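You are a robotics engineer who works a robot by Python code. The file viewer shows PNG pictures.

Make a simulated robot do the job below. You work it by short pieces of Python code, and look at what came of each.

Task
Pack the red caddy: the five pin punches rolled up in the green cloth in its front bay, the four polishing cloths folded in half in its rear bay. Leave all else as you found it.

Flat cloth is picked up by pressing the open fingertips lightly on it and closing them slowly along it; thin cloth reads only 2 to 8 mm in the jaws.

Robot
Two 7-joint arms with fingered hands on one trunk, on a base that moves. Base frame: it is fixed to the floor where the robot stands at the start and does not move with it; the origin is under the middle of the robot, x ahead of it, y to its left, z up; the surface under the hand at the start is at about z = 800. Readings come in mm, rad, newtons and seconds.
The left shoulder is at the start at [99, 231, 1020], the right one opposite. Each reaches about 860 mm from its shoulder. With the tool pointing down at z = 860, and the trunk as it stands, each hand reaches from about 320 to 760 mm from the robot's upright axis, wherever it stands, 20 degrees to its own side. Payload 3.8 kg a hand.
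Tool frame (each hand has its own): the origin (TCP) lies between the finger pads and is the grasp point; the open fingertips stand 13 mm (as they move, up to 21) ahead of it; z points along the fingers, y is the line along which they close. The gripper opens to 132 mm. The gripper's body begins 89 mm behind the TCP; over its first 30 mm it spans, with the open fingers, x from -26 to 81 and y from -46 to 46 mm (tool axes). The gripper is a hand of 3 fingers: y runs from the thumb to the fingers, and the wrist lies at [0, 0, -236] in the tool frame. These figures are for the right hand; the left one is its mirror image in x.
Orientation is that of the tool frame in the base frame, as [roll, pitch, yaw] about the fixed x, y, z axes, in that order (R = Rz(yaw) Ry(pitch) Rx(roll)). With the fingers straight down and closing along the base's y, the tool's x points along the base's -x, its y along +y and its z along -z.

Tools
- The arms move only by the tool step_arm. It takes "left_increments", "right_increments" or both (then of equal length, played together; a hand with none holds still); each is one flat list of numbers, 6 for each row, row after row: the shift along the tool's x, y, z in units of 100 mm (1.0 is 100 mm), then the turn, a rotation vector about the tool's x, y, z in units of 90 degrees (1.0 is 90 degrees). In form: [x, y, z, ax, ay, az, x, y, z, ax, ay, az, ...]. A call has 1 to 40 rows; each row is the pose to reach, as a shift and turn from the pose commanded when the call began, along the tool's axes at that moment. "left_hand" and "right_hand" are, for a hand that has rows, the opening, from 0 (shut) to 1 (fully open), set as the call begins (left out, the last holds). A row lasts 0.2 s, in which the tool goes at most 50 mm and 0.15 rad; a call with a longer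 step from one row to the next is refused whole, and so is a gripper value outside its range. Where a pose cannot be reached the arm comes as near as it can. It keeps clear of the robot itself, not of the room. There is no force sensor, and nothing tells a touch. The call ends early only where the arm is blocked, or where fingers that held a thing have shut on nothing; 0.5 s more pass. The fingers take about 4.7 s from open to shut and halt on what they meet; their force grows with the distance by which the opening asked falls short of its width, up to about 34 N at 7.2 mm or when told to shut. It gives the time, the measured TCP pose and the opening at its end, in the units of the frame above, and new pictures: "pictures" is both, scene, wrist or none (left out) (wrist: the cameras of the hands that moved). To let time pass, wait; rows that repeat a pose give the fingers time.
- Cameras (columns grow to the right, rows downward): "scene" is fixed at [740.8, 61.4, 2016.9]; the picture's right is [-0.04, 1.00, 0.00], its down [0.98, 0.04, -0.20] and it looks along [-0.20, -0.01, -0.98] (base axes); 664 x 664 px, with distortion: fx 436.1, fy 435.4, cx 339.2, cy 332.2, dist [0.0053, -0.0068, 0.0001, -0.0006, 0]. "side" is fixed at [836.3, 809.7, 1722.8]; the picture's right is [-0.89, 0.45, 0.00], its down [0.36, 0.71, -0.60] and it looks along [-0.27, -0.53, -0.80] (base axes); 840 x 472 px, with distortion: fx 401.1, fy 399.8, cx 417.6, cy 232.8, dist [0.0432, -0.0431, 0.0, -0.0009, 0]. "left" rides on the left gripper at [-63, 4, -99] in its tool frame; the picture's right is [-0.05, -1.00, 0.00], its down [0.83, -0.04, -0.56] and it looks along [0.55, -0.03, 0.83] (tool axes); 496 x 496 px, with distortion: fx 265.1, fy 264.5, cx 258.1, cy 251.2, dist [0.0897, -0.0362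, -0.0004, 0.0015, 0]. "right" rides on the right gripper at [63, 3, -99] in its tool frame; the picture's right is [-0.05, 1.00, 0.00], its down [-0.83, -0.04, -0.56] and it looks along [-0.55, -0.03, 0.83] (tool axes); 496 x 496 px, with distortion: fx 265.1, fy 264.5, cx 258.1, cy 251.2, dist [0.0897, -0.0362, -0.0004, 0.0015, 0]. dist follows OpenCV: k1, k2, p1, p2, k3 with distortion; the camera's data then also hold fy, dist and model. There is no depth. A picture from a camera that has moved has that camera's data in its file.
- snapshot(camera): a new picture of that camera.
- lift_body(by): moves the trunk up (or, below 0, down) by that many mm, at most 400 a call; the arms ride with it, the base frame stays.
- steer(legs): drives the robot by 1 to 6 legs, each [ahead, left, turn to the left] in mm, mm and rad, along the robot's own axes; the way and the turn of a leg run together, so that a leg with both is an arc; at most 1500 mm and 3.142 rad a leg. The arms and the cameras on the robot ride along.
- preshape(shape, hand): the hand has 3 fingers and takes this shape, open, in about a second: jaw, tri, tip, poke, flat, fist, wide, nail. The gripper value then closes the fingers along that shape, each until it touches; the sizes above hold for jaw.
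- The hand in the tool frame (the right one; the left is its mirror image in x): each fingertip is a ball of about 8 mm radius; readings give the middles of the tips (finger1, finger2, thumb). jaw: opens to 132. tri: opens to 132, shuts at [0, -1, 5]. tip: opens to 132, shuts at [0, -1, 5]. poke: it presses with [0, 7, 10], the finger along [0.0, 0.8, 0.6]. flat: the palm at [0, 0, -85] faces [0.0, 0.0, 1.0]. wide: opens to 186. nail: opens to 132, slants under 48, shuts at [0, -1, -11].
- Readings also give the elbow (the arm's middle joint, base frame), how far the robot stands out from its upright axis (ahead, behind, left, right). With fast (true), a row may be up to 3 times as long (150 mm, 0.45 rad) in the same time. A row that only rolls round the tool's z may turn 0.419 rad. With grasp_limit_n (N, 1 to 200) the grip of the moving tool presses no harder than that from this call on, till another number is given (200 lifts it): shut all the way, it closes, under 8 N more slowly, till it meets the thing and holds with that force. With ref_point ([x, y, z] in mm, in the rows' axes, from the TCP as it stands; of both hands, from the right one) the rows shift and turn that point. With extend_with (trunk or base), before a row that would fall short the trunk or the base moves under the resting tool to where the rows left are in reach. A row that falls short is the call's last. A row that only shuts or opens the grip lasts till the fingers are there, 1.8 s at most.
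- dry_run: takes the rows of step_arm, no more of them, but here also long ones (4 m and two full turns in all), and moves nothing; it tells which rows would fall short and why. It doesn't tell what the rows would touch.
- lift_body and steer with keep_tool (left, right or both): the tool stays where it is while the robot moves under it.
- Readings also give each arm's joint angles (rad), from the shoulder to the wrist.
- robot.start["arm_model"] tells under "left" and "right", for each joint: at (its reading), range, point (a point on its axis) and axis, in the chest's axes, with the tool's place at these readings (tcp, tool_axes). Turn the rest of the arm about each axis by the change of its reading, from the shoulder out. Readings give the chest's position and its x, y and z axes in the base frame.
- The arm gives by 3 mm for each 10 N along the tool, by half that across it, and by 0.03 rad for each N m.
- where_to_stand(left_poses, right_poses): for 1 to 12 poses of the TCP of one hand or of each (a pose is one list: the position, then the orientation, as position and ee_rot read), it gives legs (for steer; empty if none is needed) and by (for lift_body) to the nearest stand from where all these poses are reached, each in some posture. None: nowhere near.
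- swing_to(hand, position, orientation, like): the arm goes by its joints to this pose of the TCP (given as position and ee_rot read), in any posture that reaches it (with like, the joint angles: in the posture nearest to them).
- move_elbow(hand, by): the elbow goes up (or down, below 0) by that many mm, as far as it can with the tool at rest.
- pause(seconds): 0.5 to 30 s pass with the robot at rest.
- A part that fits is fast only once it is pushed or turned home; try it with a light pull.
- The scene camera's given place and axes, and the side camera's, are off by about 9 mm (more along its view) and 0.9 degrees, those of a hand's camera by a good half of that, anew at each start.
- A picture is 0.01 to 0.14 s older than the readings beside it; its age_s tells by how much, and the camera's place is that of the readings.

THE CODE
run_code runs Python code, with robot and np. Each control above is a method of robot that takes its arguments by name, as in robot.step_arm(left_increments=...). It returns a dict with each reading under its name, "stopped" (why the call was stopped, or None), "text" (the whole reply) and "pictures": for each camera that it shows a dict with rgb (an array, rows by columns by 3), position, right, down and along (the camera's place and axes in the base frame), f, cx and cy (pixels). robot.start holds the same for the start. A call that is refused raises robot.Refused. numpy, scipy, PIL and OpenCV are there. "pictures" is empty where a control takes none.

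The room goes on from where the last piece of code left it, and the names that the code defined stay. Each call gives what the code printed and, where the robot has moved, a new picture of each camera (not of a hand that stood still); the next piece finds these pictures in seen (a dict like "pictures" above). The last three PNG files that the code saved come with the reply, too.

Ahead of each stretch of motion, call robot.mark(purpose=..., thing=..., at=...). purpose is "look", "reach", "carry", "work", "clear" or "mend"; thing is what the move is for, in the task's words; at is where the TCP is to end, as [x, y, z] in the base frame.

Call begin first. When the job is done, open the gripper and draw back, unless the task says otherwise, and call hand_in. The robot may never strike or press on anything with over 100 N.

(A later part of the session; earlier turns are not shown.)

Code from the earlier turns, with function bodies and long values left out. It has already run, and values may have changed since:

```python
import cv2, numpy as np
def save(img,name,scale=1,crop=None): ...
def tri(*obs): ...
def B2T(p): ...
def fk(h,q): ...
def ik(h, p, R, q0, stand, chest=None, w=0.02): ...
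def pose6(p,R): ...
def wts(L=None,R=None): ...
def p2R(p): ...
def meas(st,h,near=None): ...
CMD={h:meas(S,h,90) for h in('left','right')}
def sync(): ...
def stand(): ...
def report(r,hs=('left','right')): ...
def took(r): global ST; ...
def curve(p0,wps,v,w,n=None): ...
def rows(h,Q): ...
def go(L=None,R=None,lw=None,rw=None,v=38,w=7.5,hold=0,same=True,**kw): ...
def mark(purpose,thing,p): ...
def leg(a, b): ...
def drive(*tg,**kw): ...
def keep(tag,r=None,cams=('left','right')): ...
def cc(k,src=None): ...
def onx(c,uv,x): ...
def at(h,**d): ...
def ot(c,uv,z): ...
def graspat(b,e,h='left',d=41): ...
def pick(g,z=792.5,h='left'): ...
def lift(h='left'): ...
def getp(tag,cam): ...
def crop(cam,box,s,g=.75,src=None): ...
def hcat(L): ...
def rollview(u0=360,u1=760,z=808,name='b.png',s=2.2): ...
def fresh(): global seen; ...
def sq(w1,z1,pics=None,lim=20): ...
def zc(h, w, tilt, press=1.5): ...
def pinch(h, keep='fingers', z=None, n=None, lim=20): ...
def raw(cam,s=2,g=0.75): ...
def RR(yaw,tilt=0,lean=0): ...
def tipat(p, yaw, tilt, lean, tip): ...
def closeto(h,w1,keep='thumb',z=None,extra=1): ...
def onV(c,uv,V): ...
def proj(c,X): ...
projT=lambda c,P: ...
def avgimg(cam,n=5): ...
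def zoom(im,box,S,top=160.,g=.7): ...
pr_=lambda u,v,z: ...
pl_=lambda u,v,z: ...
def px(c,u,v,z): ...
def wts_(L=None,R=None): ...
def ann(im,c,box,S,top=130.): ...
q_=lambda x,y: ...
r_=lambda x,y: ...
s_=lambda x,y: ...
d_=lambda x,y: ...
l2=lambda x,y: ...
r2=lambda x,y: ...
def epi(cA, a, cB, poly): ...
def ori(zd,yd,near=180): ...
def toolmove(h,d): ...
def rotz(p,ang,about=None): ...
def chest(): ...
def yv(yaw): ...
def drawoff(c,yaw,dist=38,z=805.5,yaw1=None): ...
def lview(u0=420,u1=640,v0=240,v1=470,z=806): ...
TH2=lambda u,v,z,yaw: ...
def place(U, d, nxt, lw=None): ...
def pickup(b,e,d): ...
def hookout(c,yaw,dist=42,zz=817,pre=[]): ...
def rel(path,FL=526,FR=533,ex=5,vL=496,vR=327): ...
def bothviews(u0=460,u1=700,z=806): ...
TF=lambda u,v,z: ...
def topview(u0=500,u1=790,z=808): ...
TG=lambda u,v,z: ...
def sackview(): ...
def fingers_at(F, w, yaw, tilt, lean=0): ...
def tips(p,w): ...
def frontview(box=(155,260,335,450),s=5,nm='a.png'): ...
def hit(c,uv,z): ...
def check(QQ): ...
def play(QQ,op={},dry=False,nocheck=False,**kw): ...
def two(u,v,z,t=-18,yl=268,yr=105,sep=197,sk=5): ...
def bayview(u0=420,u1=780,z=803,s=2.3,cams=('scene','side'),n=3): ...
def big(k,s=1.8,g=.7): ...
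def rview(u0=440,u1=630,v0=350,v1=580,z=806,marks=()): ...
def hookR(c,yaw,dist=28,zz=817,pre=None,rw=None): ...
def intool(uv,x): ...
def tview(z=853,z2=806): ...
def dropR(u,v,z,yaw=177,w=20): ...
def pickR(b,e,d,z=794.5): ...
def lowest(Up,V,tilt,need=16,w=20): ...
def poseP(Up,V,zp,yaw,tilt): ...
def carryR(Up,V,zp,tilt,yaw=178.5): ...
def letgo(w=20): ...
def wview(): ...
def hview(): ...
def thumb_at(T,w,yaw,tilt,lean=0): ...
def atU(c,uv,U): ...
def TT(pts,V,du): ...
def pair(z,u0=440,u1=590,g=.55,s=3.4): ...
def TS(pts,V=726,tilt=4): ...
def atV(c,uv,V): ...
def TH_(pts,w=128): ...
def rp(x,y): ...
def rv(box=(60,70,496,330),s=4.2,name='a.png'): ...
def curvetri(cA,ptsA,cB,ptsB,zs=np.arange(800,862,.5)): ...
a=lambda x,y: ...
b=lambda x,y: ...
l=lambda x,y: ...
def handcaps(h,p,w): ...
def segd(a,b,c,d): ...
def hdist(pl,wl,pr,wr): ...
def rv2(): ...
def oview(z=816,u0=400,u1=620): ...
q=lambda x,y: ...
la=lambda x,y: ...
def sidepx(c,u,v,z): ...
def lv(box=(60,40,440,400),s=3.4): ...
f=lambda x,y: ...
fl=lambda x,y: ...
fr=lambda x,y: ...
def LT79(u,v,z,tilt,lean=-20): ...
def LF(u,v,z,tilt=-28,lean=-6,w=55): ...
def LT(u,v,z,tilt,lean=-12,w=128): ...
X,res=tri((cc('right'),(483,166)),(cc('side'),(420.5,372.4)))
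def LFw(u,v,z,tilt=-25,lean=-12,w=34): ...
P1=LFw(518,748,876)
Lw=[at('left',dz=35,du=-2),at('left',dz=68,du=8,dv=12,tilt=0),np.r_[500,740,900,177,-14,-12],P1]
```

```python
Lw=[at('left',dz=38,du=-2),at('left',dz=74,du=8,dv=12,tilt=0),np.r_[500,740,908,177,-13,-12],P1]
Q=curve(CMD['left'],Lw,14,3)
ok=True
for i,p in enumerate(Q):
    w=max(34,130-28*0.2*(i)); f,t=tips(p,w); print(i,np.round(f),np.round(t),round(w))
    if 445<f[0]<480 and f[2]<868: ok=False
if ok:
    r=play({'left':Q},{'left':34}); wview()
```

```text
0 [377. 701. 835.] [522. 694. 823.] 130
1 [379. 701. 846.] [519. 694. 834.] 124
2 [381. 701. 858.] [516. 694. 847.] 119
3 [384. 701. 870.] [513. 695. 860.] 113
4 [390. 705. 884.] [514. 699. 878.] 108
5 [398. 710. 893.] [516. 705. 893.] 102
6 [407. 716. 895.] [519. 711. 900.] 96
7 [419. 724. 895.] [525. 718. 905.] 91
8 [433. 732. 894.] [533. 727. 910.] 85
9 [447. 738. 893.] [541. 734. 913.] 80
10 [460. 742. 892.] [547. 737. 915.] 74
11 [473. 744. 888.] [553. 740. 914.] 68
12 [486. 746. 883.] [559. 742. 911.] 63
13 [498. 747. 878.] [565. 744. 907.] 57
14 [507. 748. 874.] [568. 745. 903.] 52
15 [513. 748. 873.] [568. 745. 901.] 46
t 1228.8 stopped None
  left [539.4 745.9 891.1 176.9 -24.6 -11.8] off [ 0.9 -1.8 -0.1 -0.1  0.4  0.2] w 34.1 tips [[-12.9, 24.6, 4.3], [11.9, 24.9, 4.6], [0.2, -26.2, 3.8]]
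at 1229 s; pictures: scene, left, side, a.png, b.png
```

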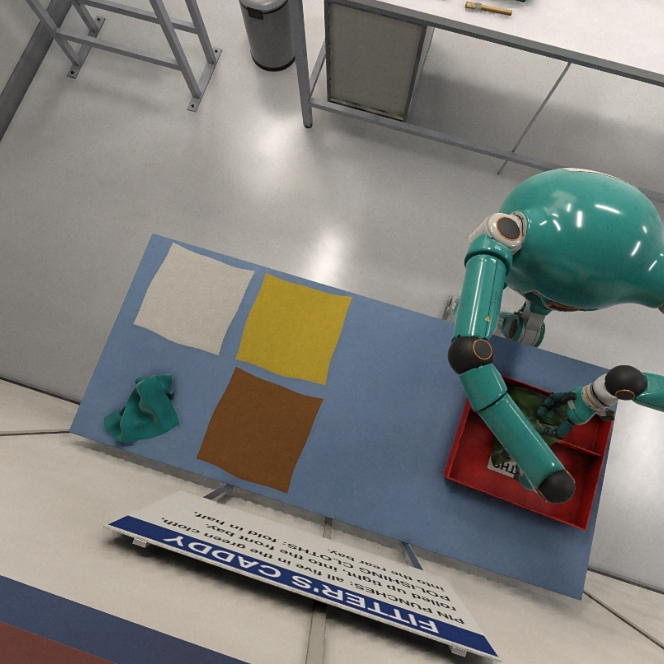

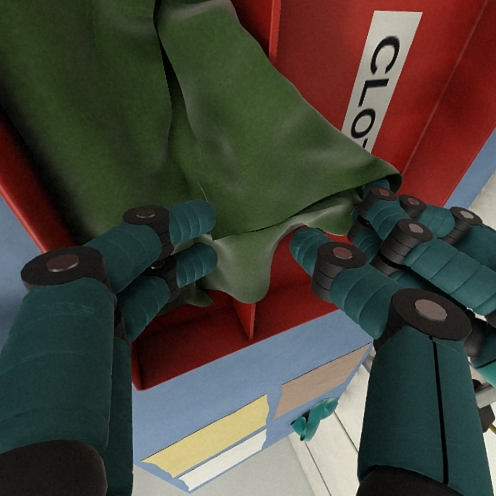

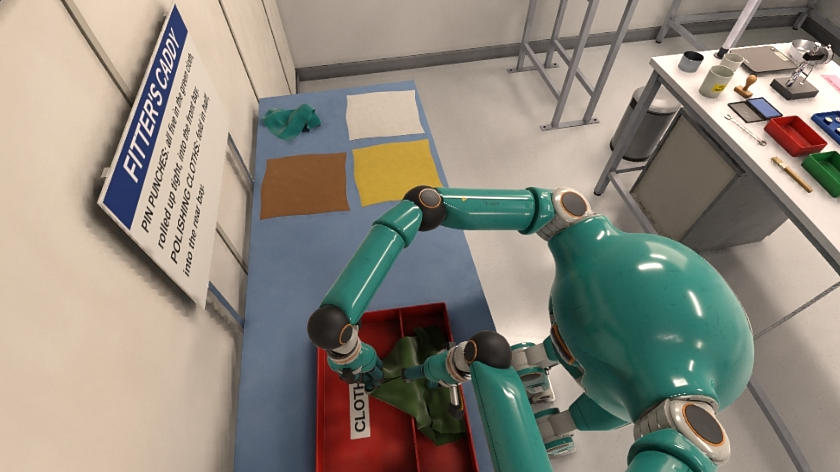

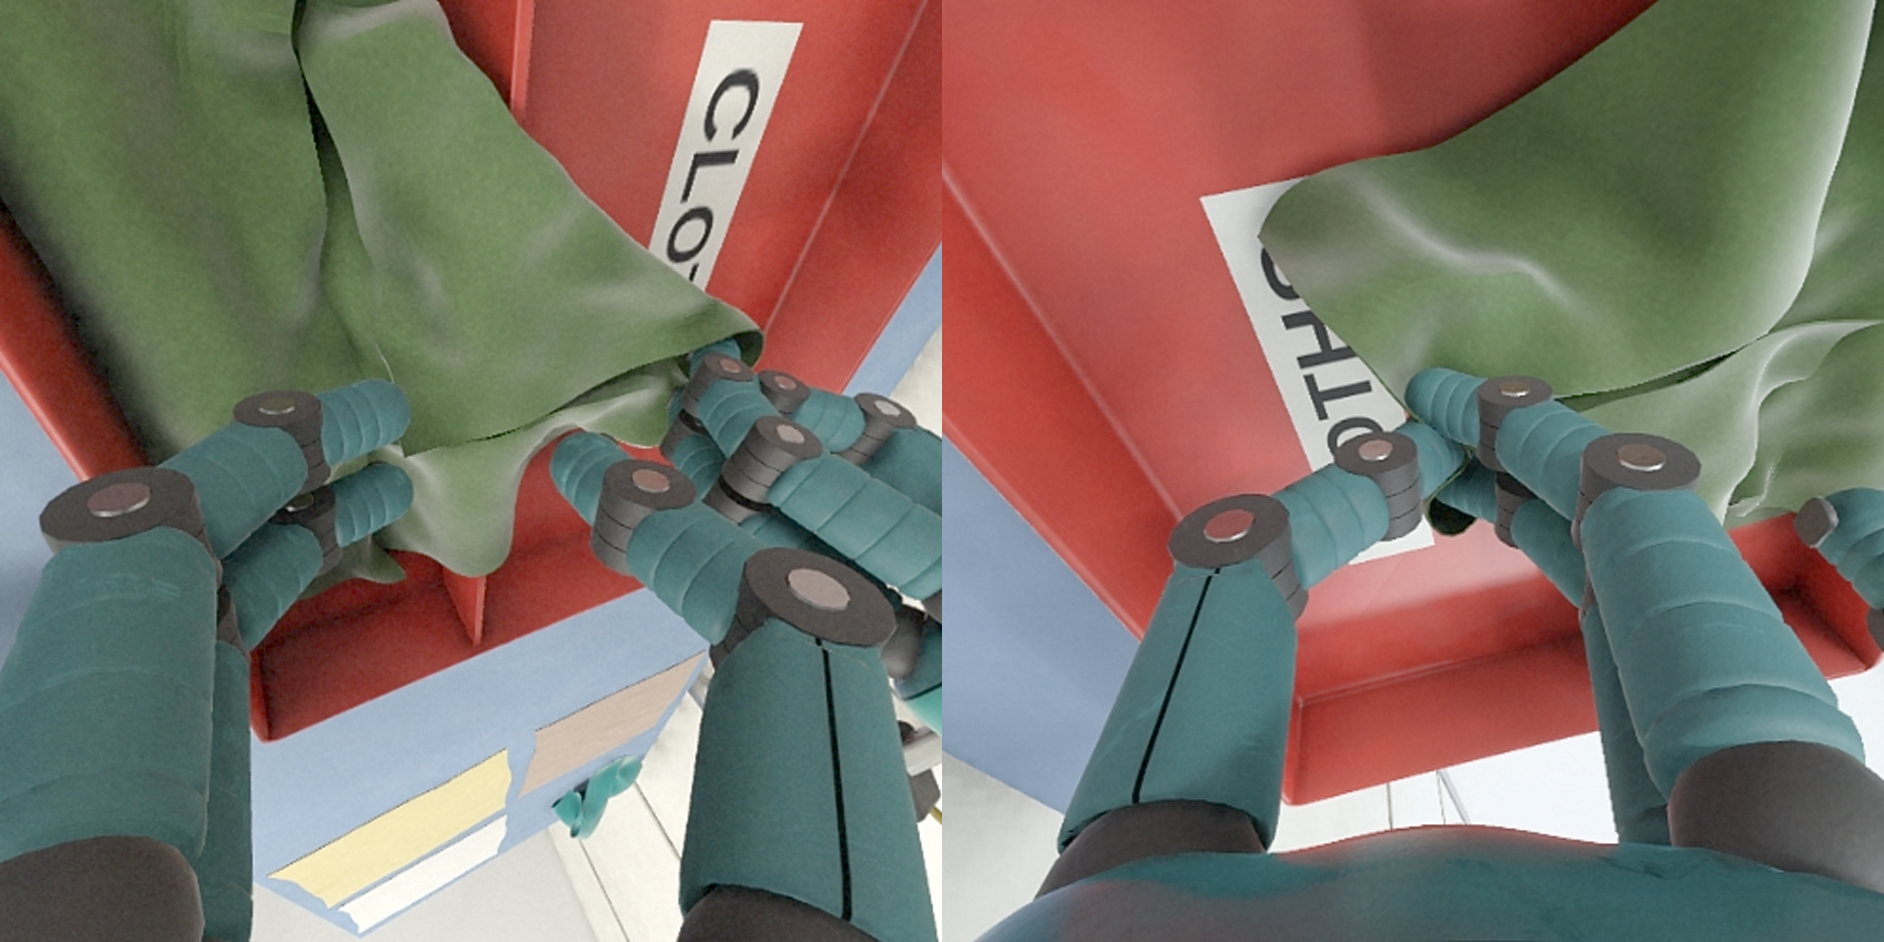

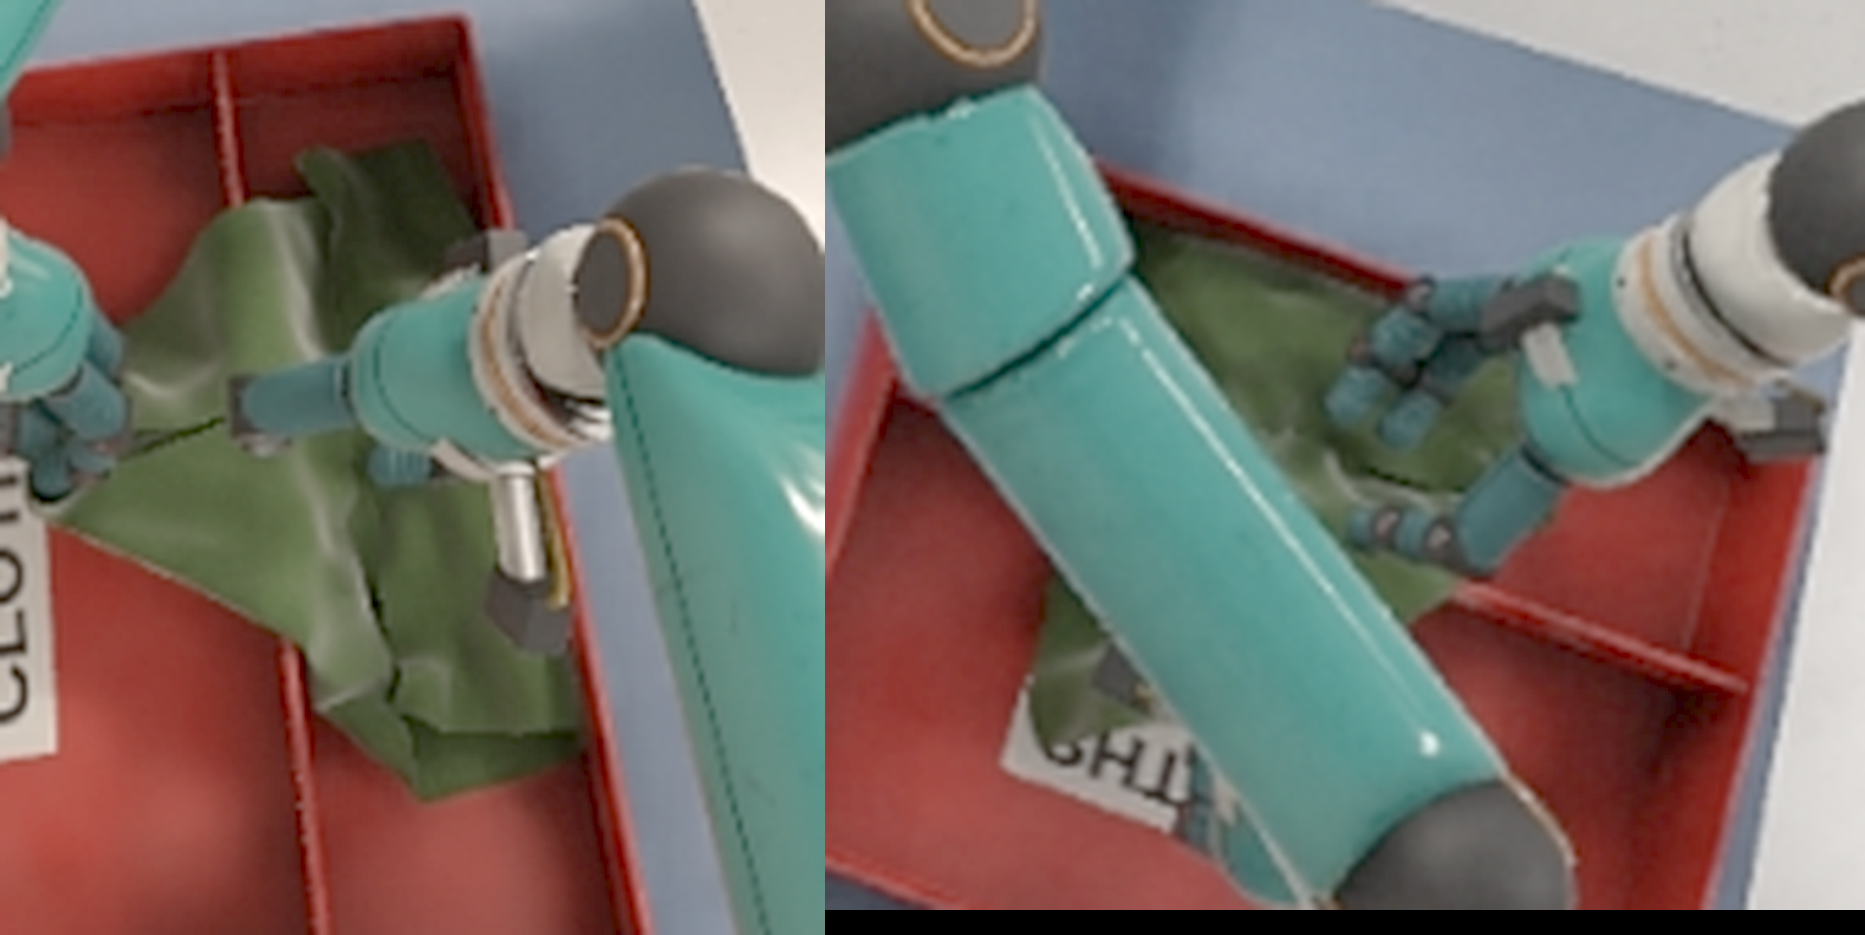

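```python
c=cc('left')
for nm,p in dict(e1=(385,370),e2=(378,290),e3=(350,205),e4=(305,70),corner=(372,458),o1=(480,440),o2=(600,385),div1=(517,110),div2=(484,580)).items():
    print(nm,[np.round(ot(c,(p[0]/1.9,p[1]/1.9),z),1).tolist() for z in (840,850,858)])
L8=avgimg('left',4).astype(np.uint8); save(crop('left',(120,120,340,320),6,g=.55,src={'left':{'rgb':L8}}),'a.png')
```

```text
e1 [[531.9, 745.2, 840.0], [530.0, 751.8, 850.0], [528.4, 757.1, 858.0]]
e2 [[533.9, 768.8, 840.0], [531.8, 773.5, 850.0], [530.1, 777.3, 858.0]]
e3 [[531.0, 788.8, 840.0], [529.1, 792.0, 850.0], [527.6, 794.5, 858.0]]
e4 [[527.4, 812.1, 840.0], [525.9, 813.4, 850.0], [524.6, 814.5, 858.0]]
corner [[522.4, 713.6, 840.0], [521.3, 722.6, 850.0], [520.3, 729.9, 858.0]]
o1 [[561.6, 707.2, 840.0], [557.3, 716.7, 850.0], [553.9, 724.3, 858.0]]
o2 [[611.4, 716.3, 840.0], [603.3, 725.1, 850.0], [596.7, 732.2, 858.0]]
div1 [[572.6, 802.8, 840.0], [567.5, 804.8, 850.0], [563.4, 806.5, 858.0]]
div2 [[562.0, 614.6, 840.0], [557.7, 631.4, 850.0], [554.3, 644.9, 858.0]]
at 1229 s; pictures: a.png
```

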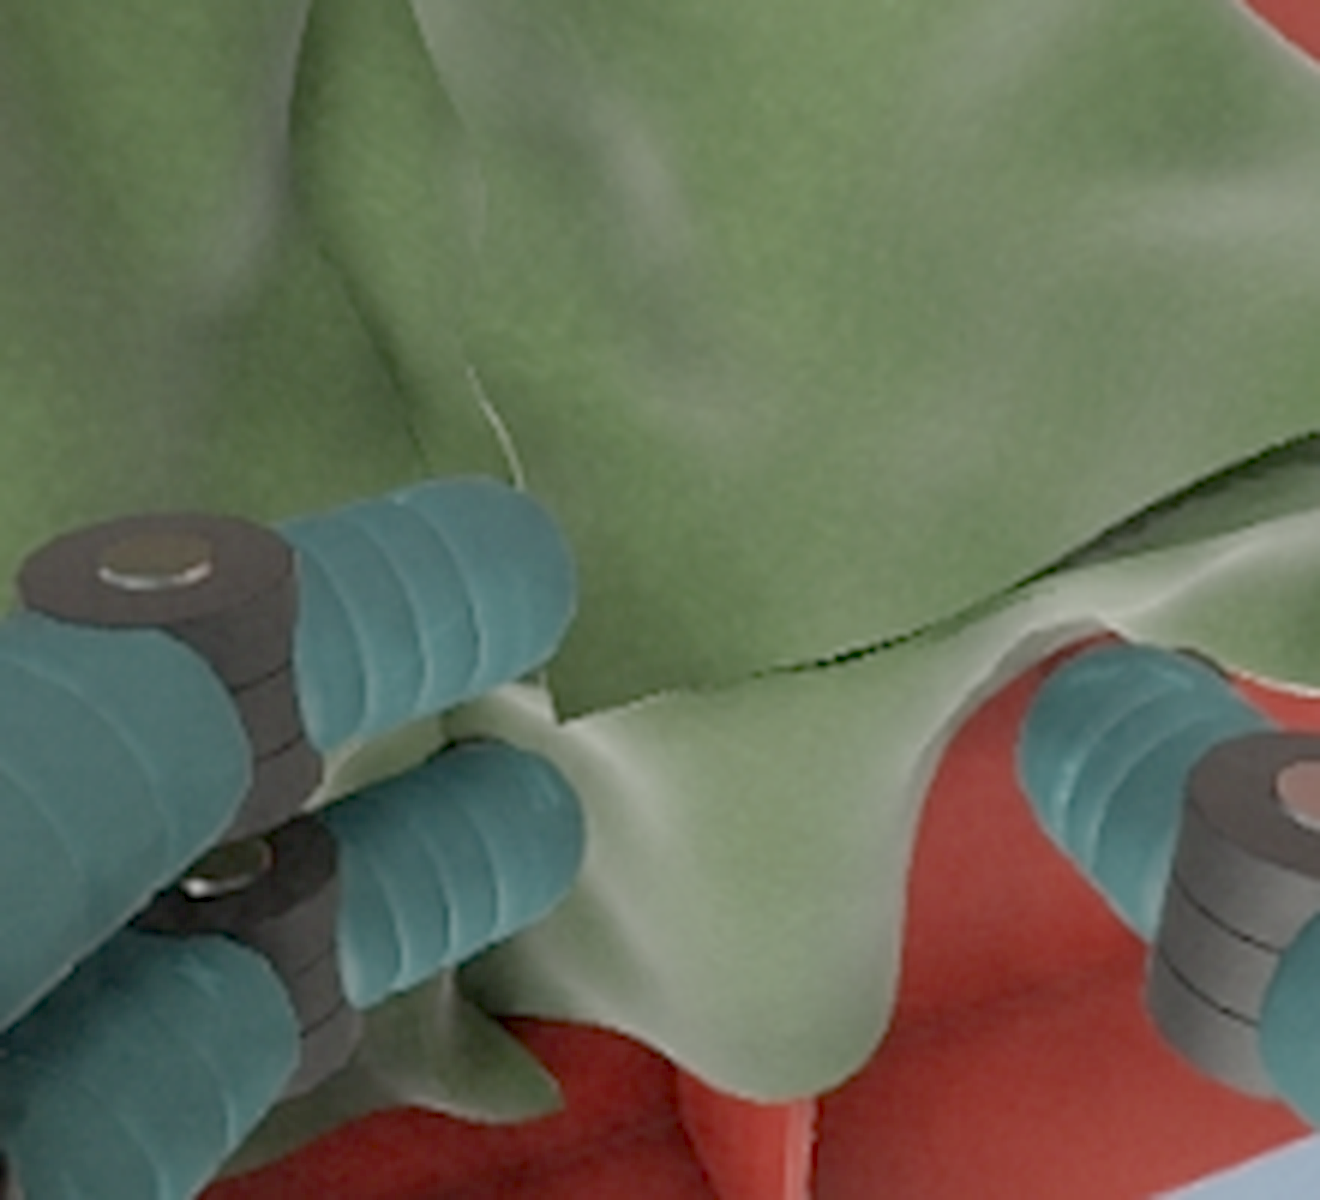

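```python
print([np.round(ot(c,(213.7,240.3),z),1).tolist() for z in (840,845,850)])
Lw=[LFw(518,742,858,w=44),LFw(521,741,840,w=44),LFw(527,741,838,w=44),LFw(537,741,840,w=44)]
print([hdist(p,44,CMD['right'],0) for p in Lw], tips(Lw[-1],44))
mark('reach','green cloth left corner',Lw[-1][:3])
r=go(L=Lw,lw=44,v=12)
fresh(); L8=avgimg('left',4).astype(np.uint8); R8=avgimg('right',4).astype(np.uint8); src={'left':{'rgb':L8},'right':{'rgb':R8}}
save(hcat([crop('left',(100,60,400,360),3.2,g=.55,src=src),crop('right',(296,60,496,360),3.2,g=.55,src=src)]),'a.png')
```

```text
[[533.7, 709.8, 840.0], [532.7, 714.5, 845.0], [531.7, 719.2, 850.0]]
[(np.float64(34.7), 7, 5), (np.float64(35.2), 7, 5), (np.float64(29.9), 7, 5), (np.float64(20.0), 7, 5)] (array([537., 741., 840.]), array([590.61464331, 738.13637429, 866.80055356]))
t 1230.5 stopped None
  left [562.3 739.6 857.  176.9 -24.6 -11.8] off [ 0.4 -0.9 -0.4 -0.1  0.4  0.2] w 43.7 tips [[-12.1, 29.4, 5.0], [11.7, 29.3, 5.3], [0.7, -30.3, 4.2]]
at 1231 s; pictures: scene, left, side, a.png
```

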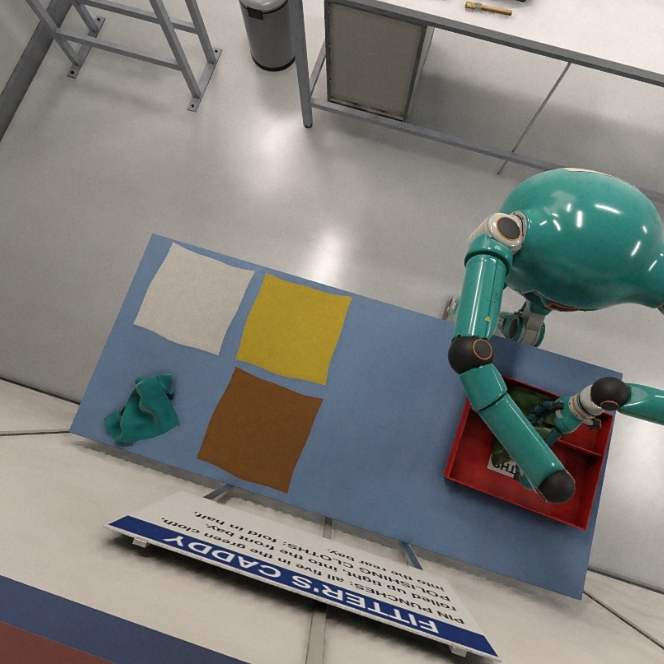

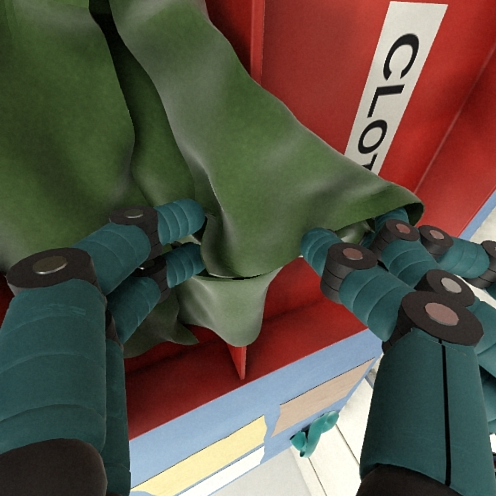

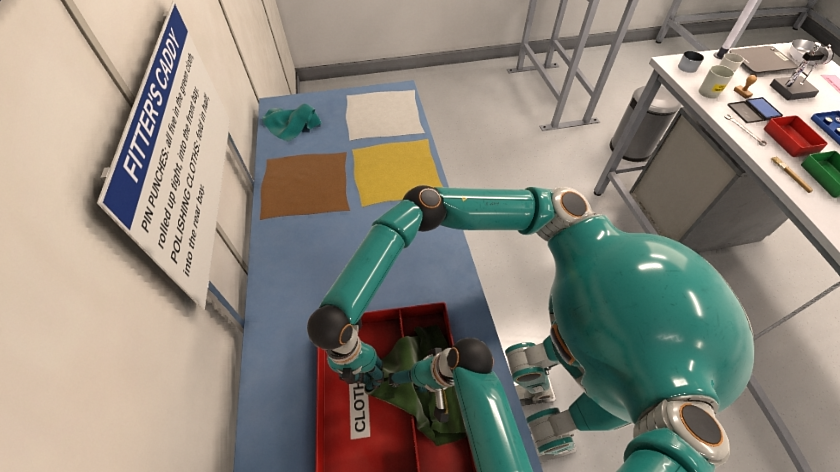

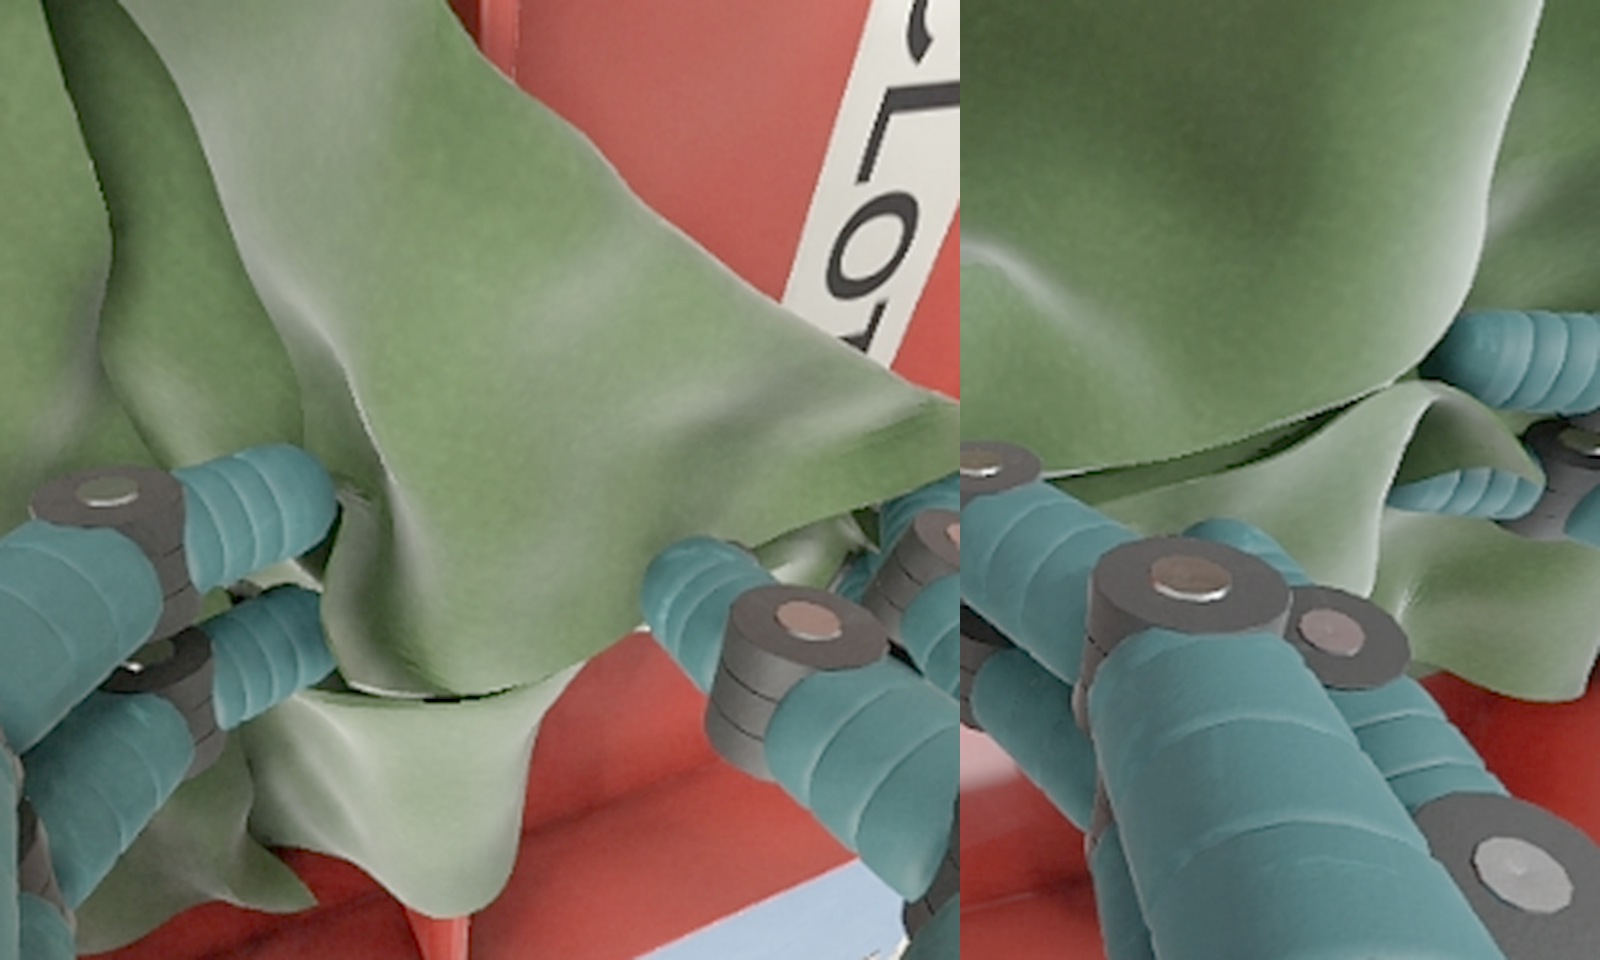

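```python
F=[(541,844),(545,850),(547,854),(548,857),(548,858),(548,859),(548,860),(548,860),(548,860)]
ws=[max(0,44-5.6*(i+1)) for i in range(len(F))]
Q=np.array([LFw(f[0],741,f[1],w=w) for f,w in zip(F,ws)])
print([hdist(p,w,CMD['right'],0)[0] for p,w in zip(Q,ws)])
mark('reach','green cloth left corner',Q[-1][:3])
r=play({'left':Q},{'left':0},grasp_limit_n=18)
fresh(); L8=avgimg('left',4).astype(np.uint8); R8=avgimg('right',4).astype(np.uint8); src={'left':{'rgb':L8},'right':{'rgb':R8}}
save(hcat([crop('left',(100,60,400,360),3.2,g=.55,src=src),crop('right',(296,60,496,360),3.2,g=.55,src=src)]),'a.png')
```

```text
[np.float64(19.7), np.float64(19.1), np.float64(20.8), np.float64(23.7), np.float64(27.8), np.float64(31.8), np.float64(35.6), np.float64(38.4), np.float64(38.4)]
t 1232.8 stopped None
  left [554.1 740.4 868.  176.9 -24.6 -11.8] off [ 1.  -1.2  0.1 -0.1  0.4  0.2] w 0.0 tips [[-11.5, 5.8, 7.0], [11.6, 5.5, 6.6], [-0.1, -10.1, 5.5]]
at 1234 s; pictures: scene, left, side, a.png
```

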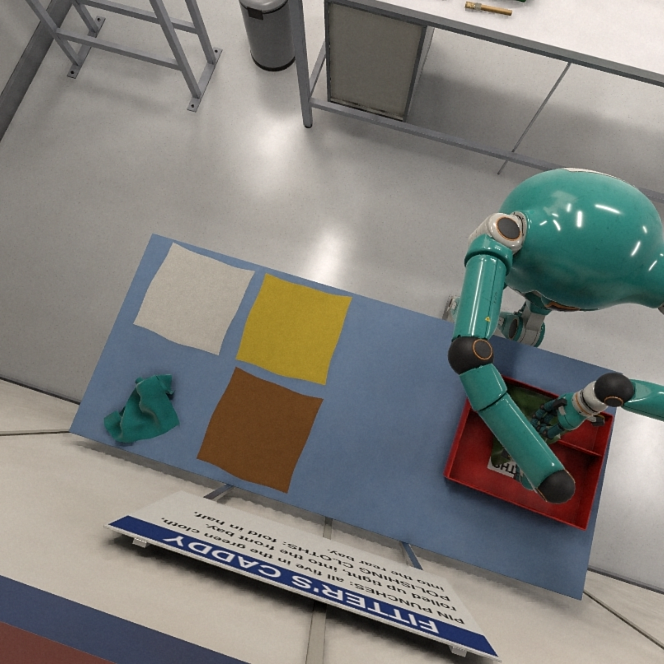

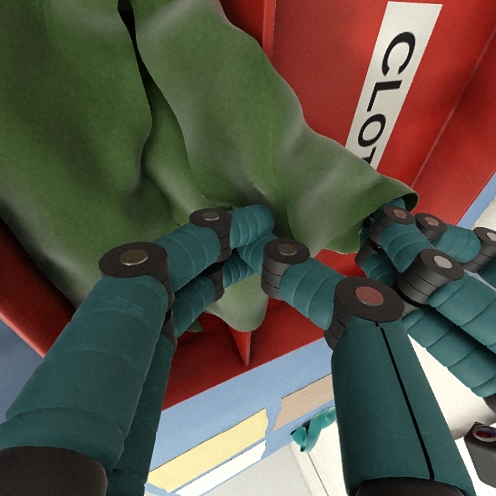

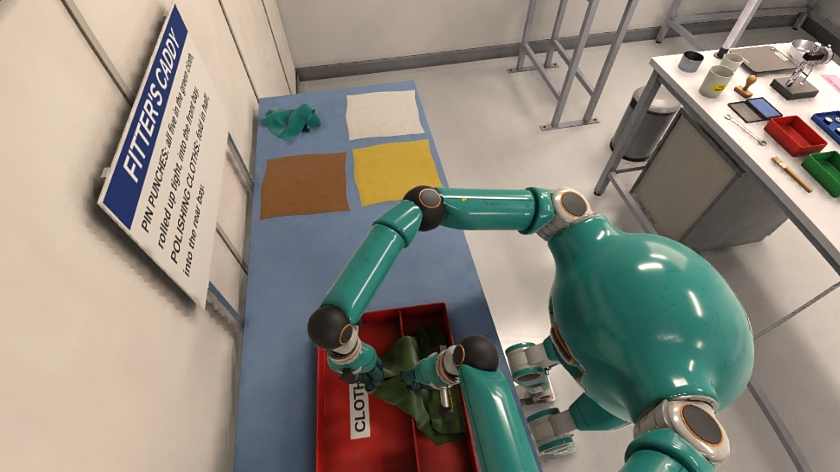

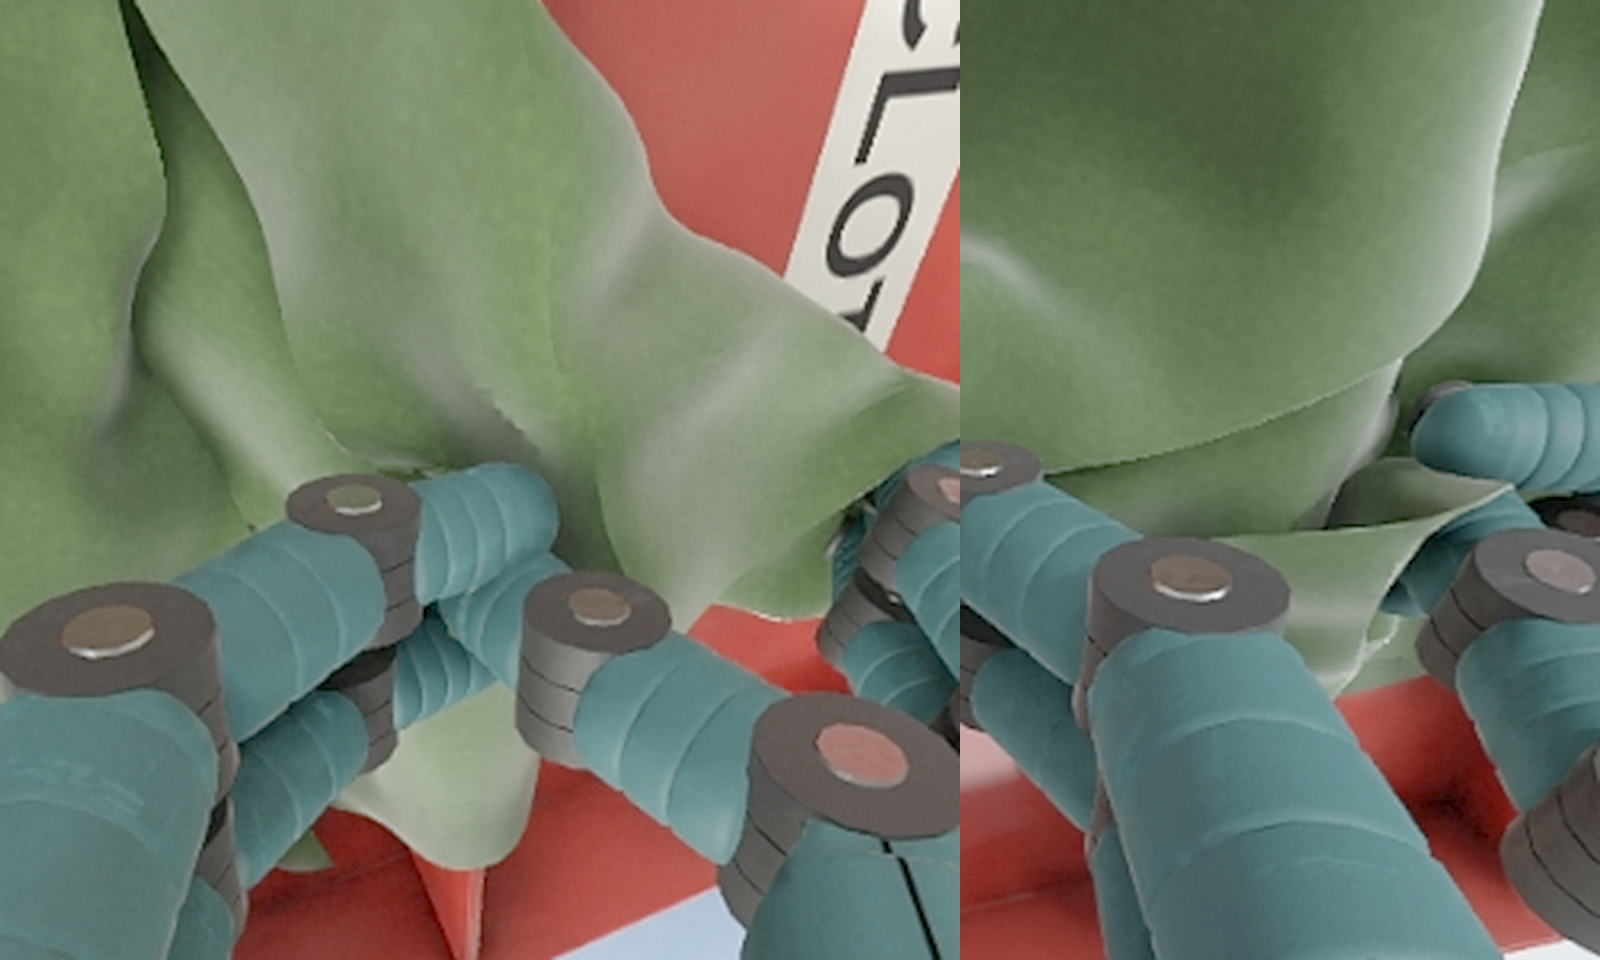

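```python
mark('work','green cloth left corner',(560,752,893))
r=go(L=[at('left',dz=25,dv=10,du=6)],v=14)
wview()
```

```text
t 1234.7 stopped None
  left [559.9 750.  892.3 176.9 -24.6 -11.8] off [ 0.8 -1.6 -0.6 -0.1  0.4  0.2] w 0.0 tips [[-11.5, -1.1, 2.6], [12.3, 3.3, 6.2], [-0.3, -1.4, 2.5]]
at 1235 s; pictures: scene, left, side, a.png, b.png
```

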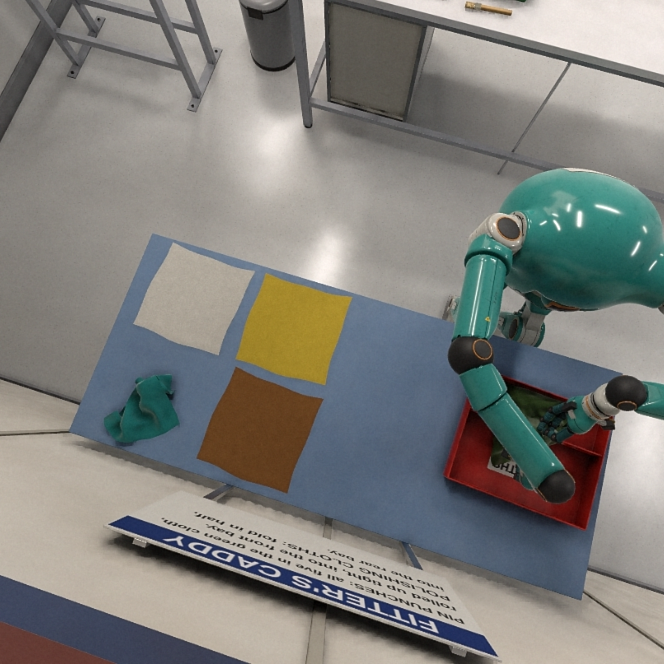

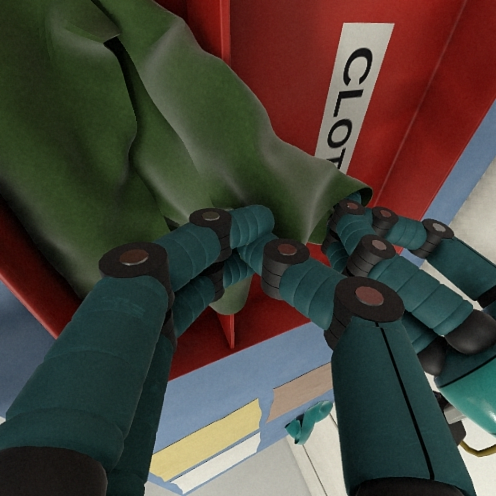

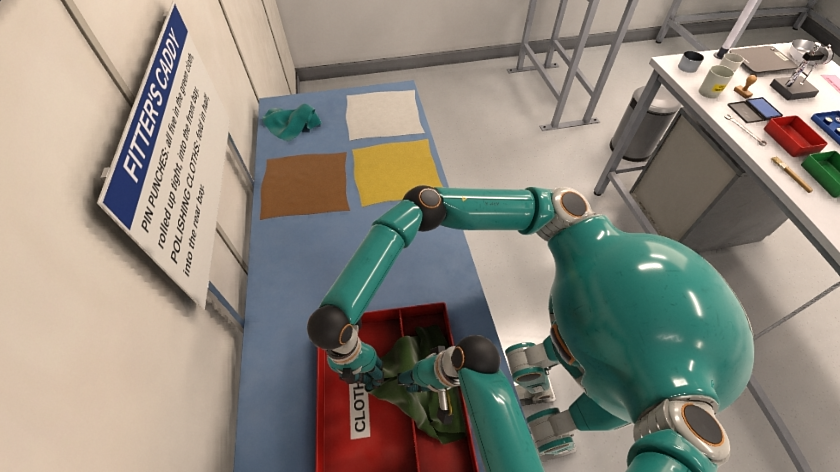

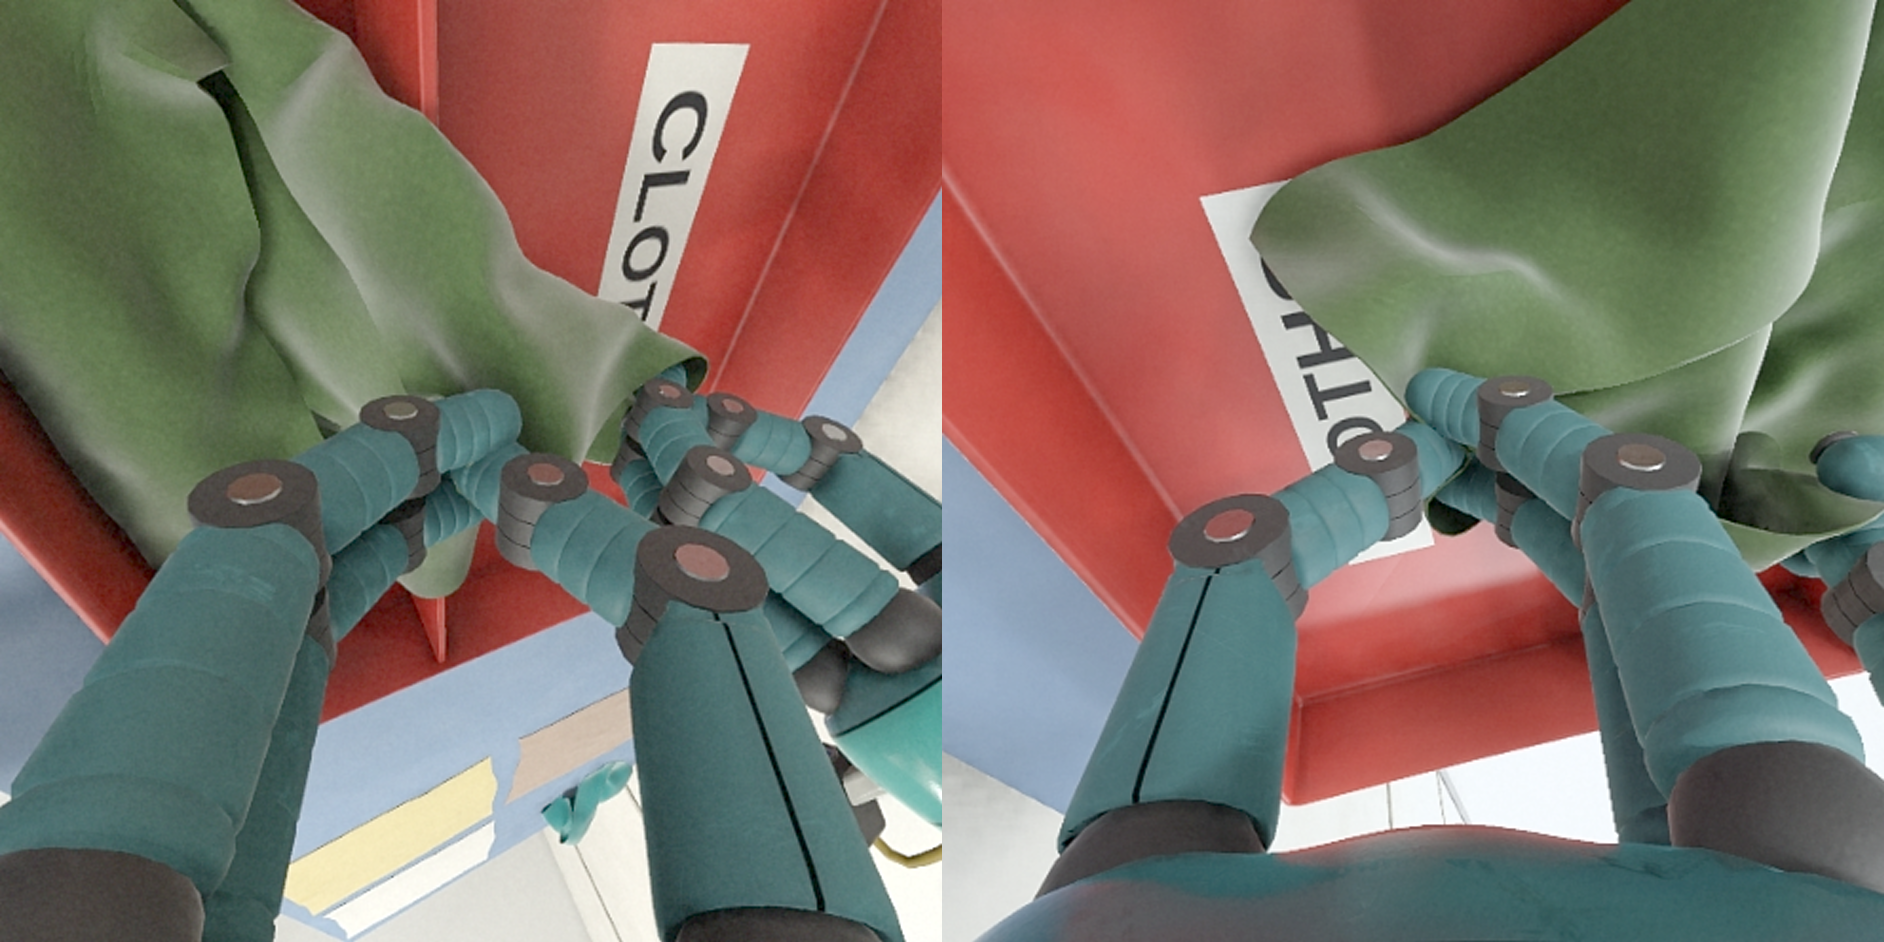

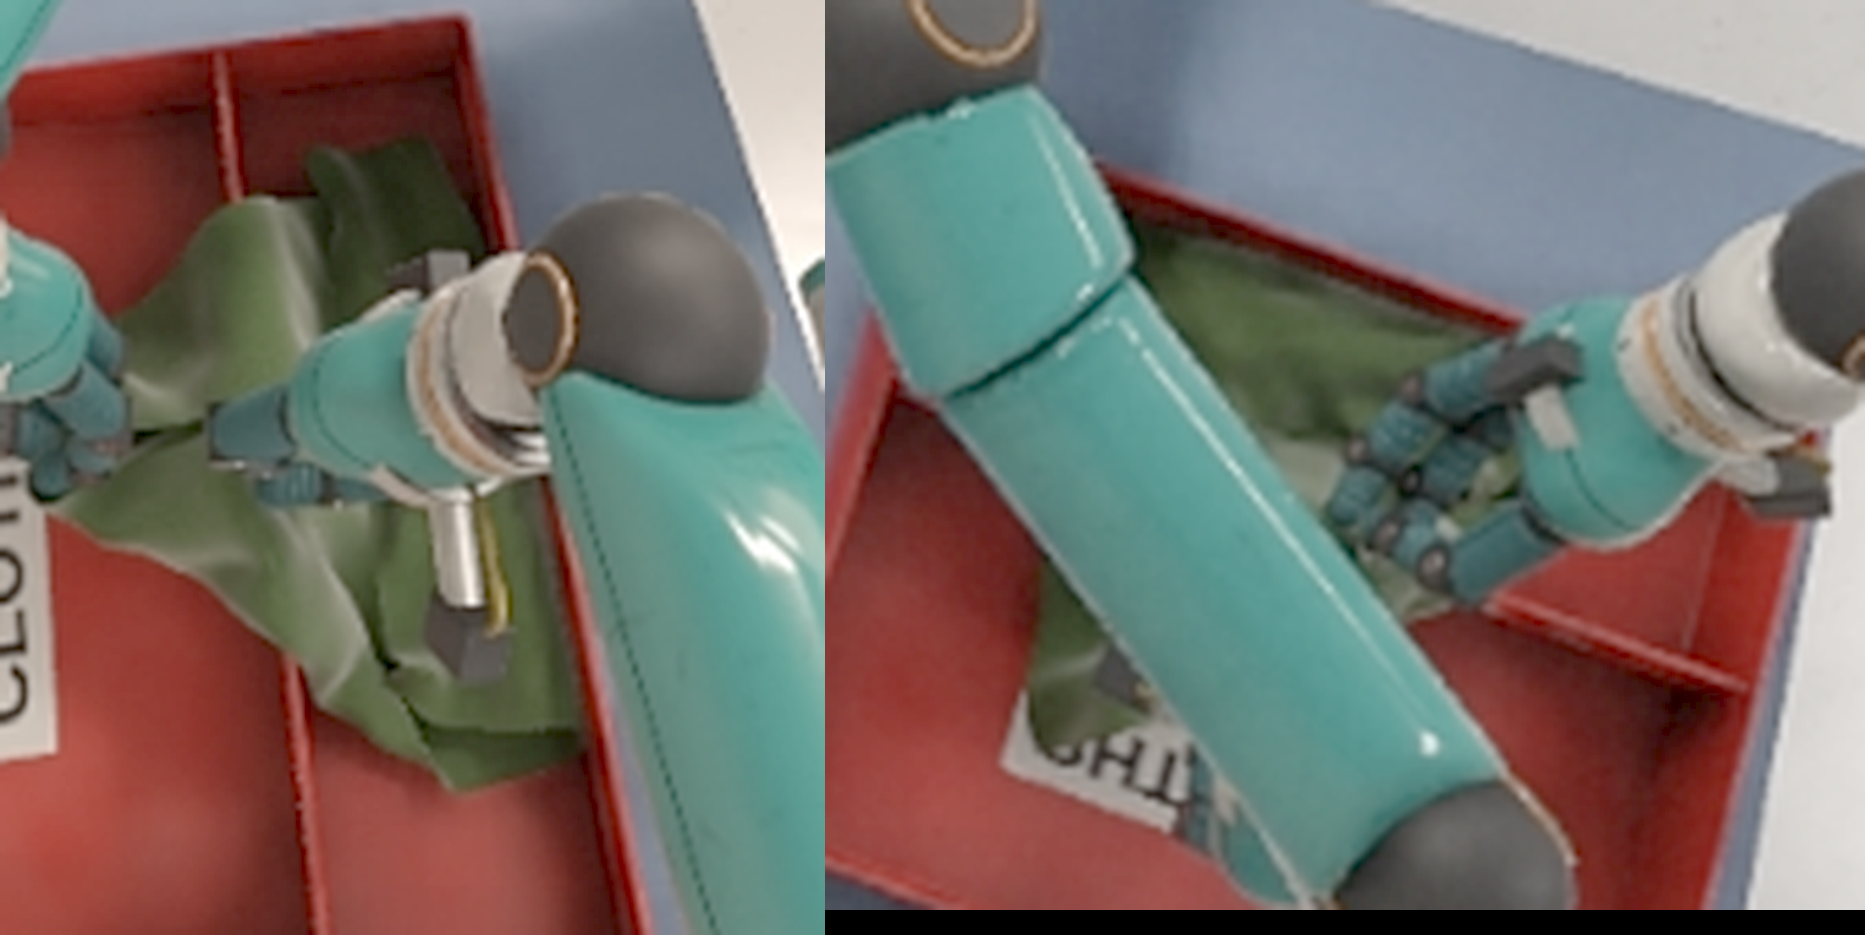

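```python
Lw=[np.r_[578,785,914,177,-21,-12],np.r_[615,822,908,177,-14,-10],np.r_[650,846,878,177,-8,-8]]
print([hdist(p,0,CMD['right'],0)[0] for p in Lw])
mark('work','green cloth left corner',Lw[-1][:3])
r=go(L=Lw,v=26)
wview()
```

```text
[np.float64(42.5), np.float64(58.3), np.float64(79.6)]
t 1237.2 stopped None
  left [650.7 844.2 878.5 177.   -8.   -8.1] off [ 0.7 -1.8  0.5  0.  -0.  -0.1] w 0.0 tips [[-11.5, -1.1, 2.6], [12.3, 3.3, 6.2], [-0.3, -1.4, 2.5]]
at 1237 s; pictures: scene, left, side, a.png, b.png
```

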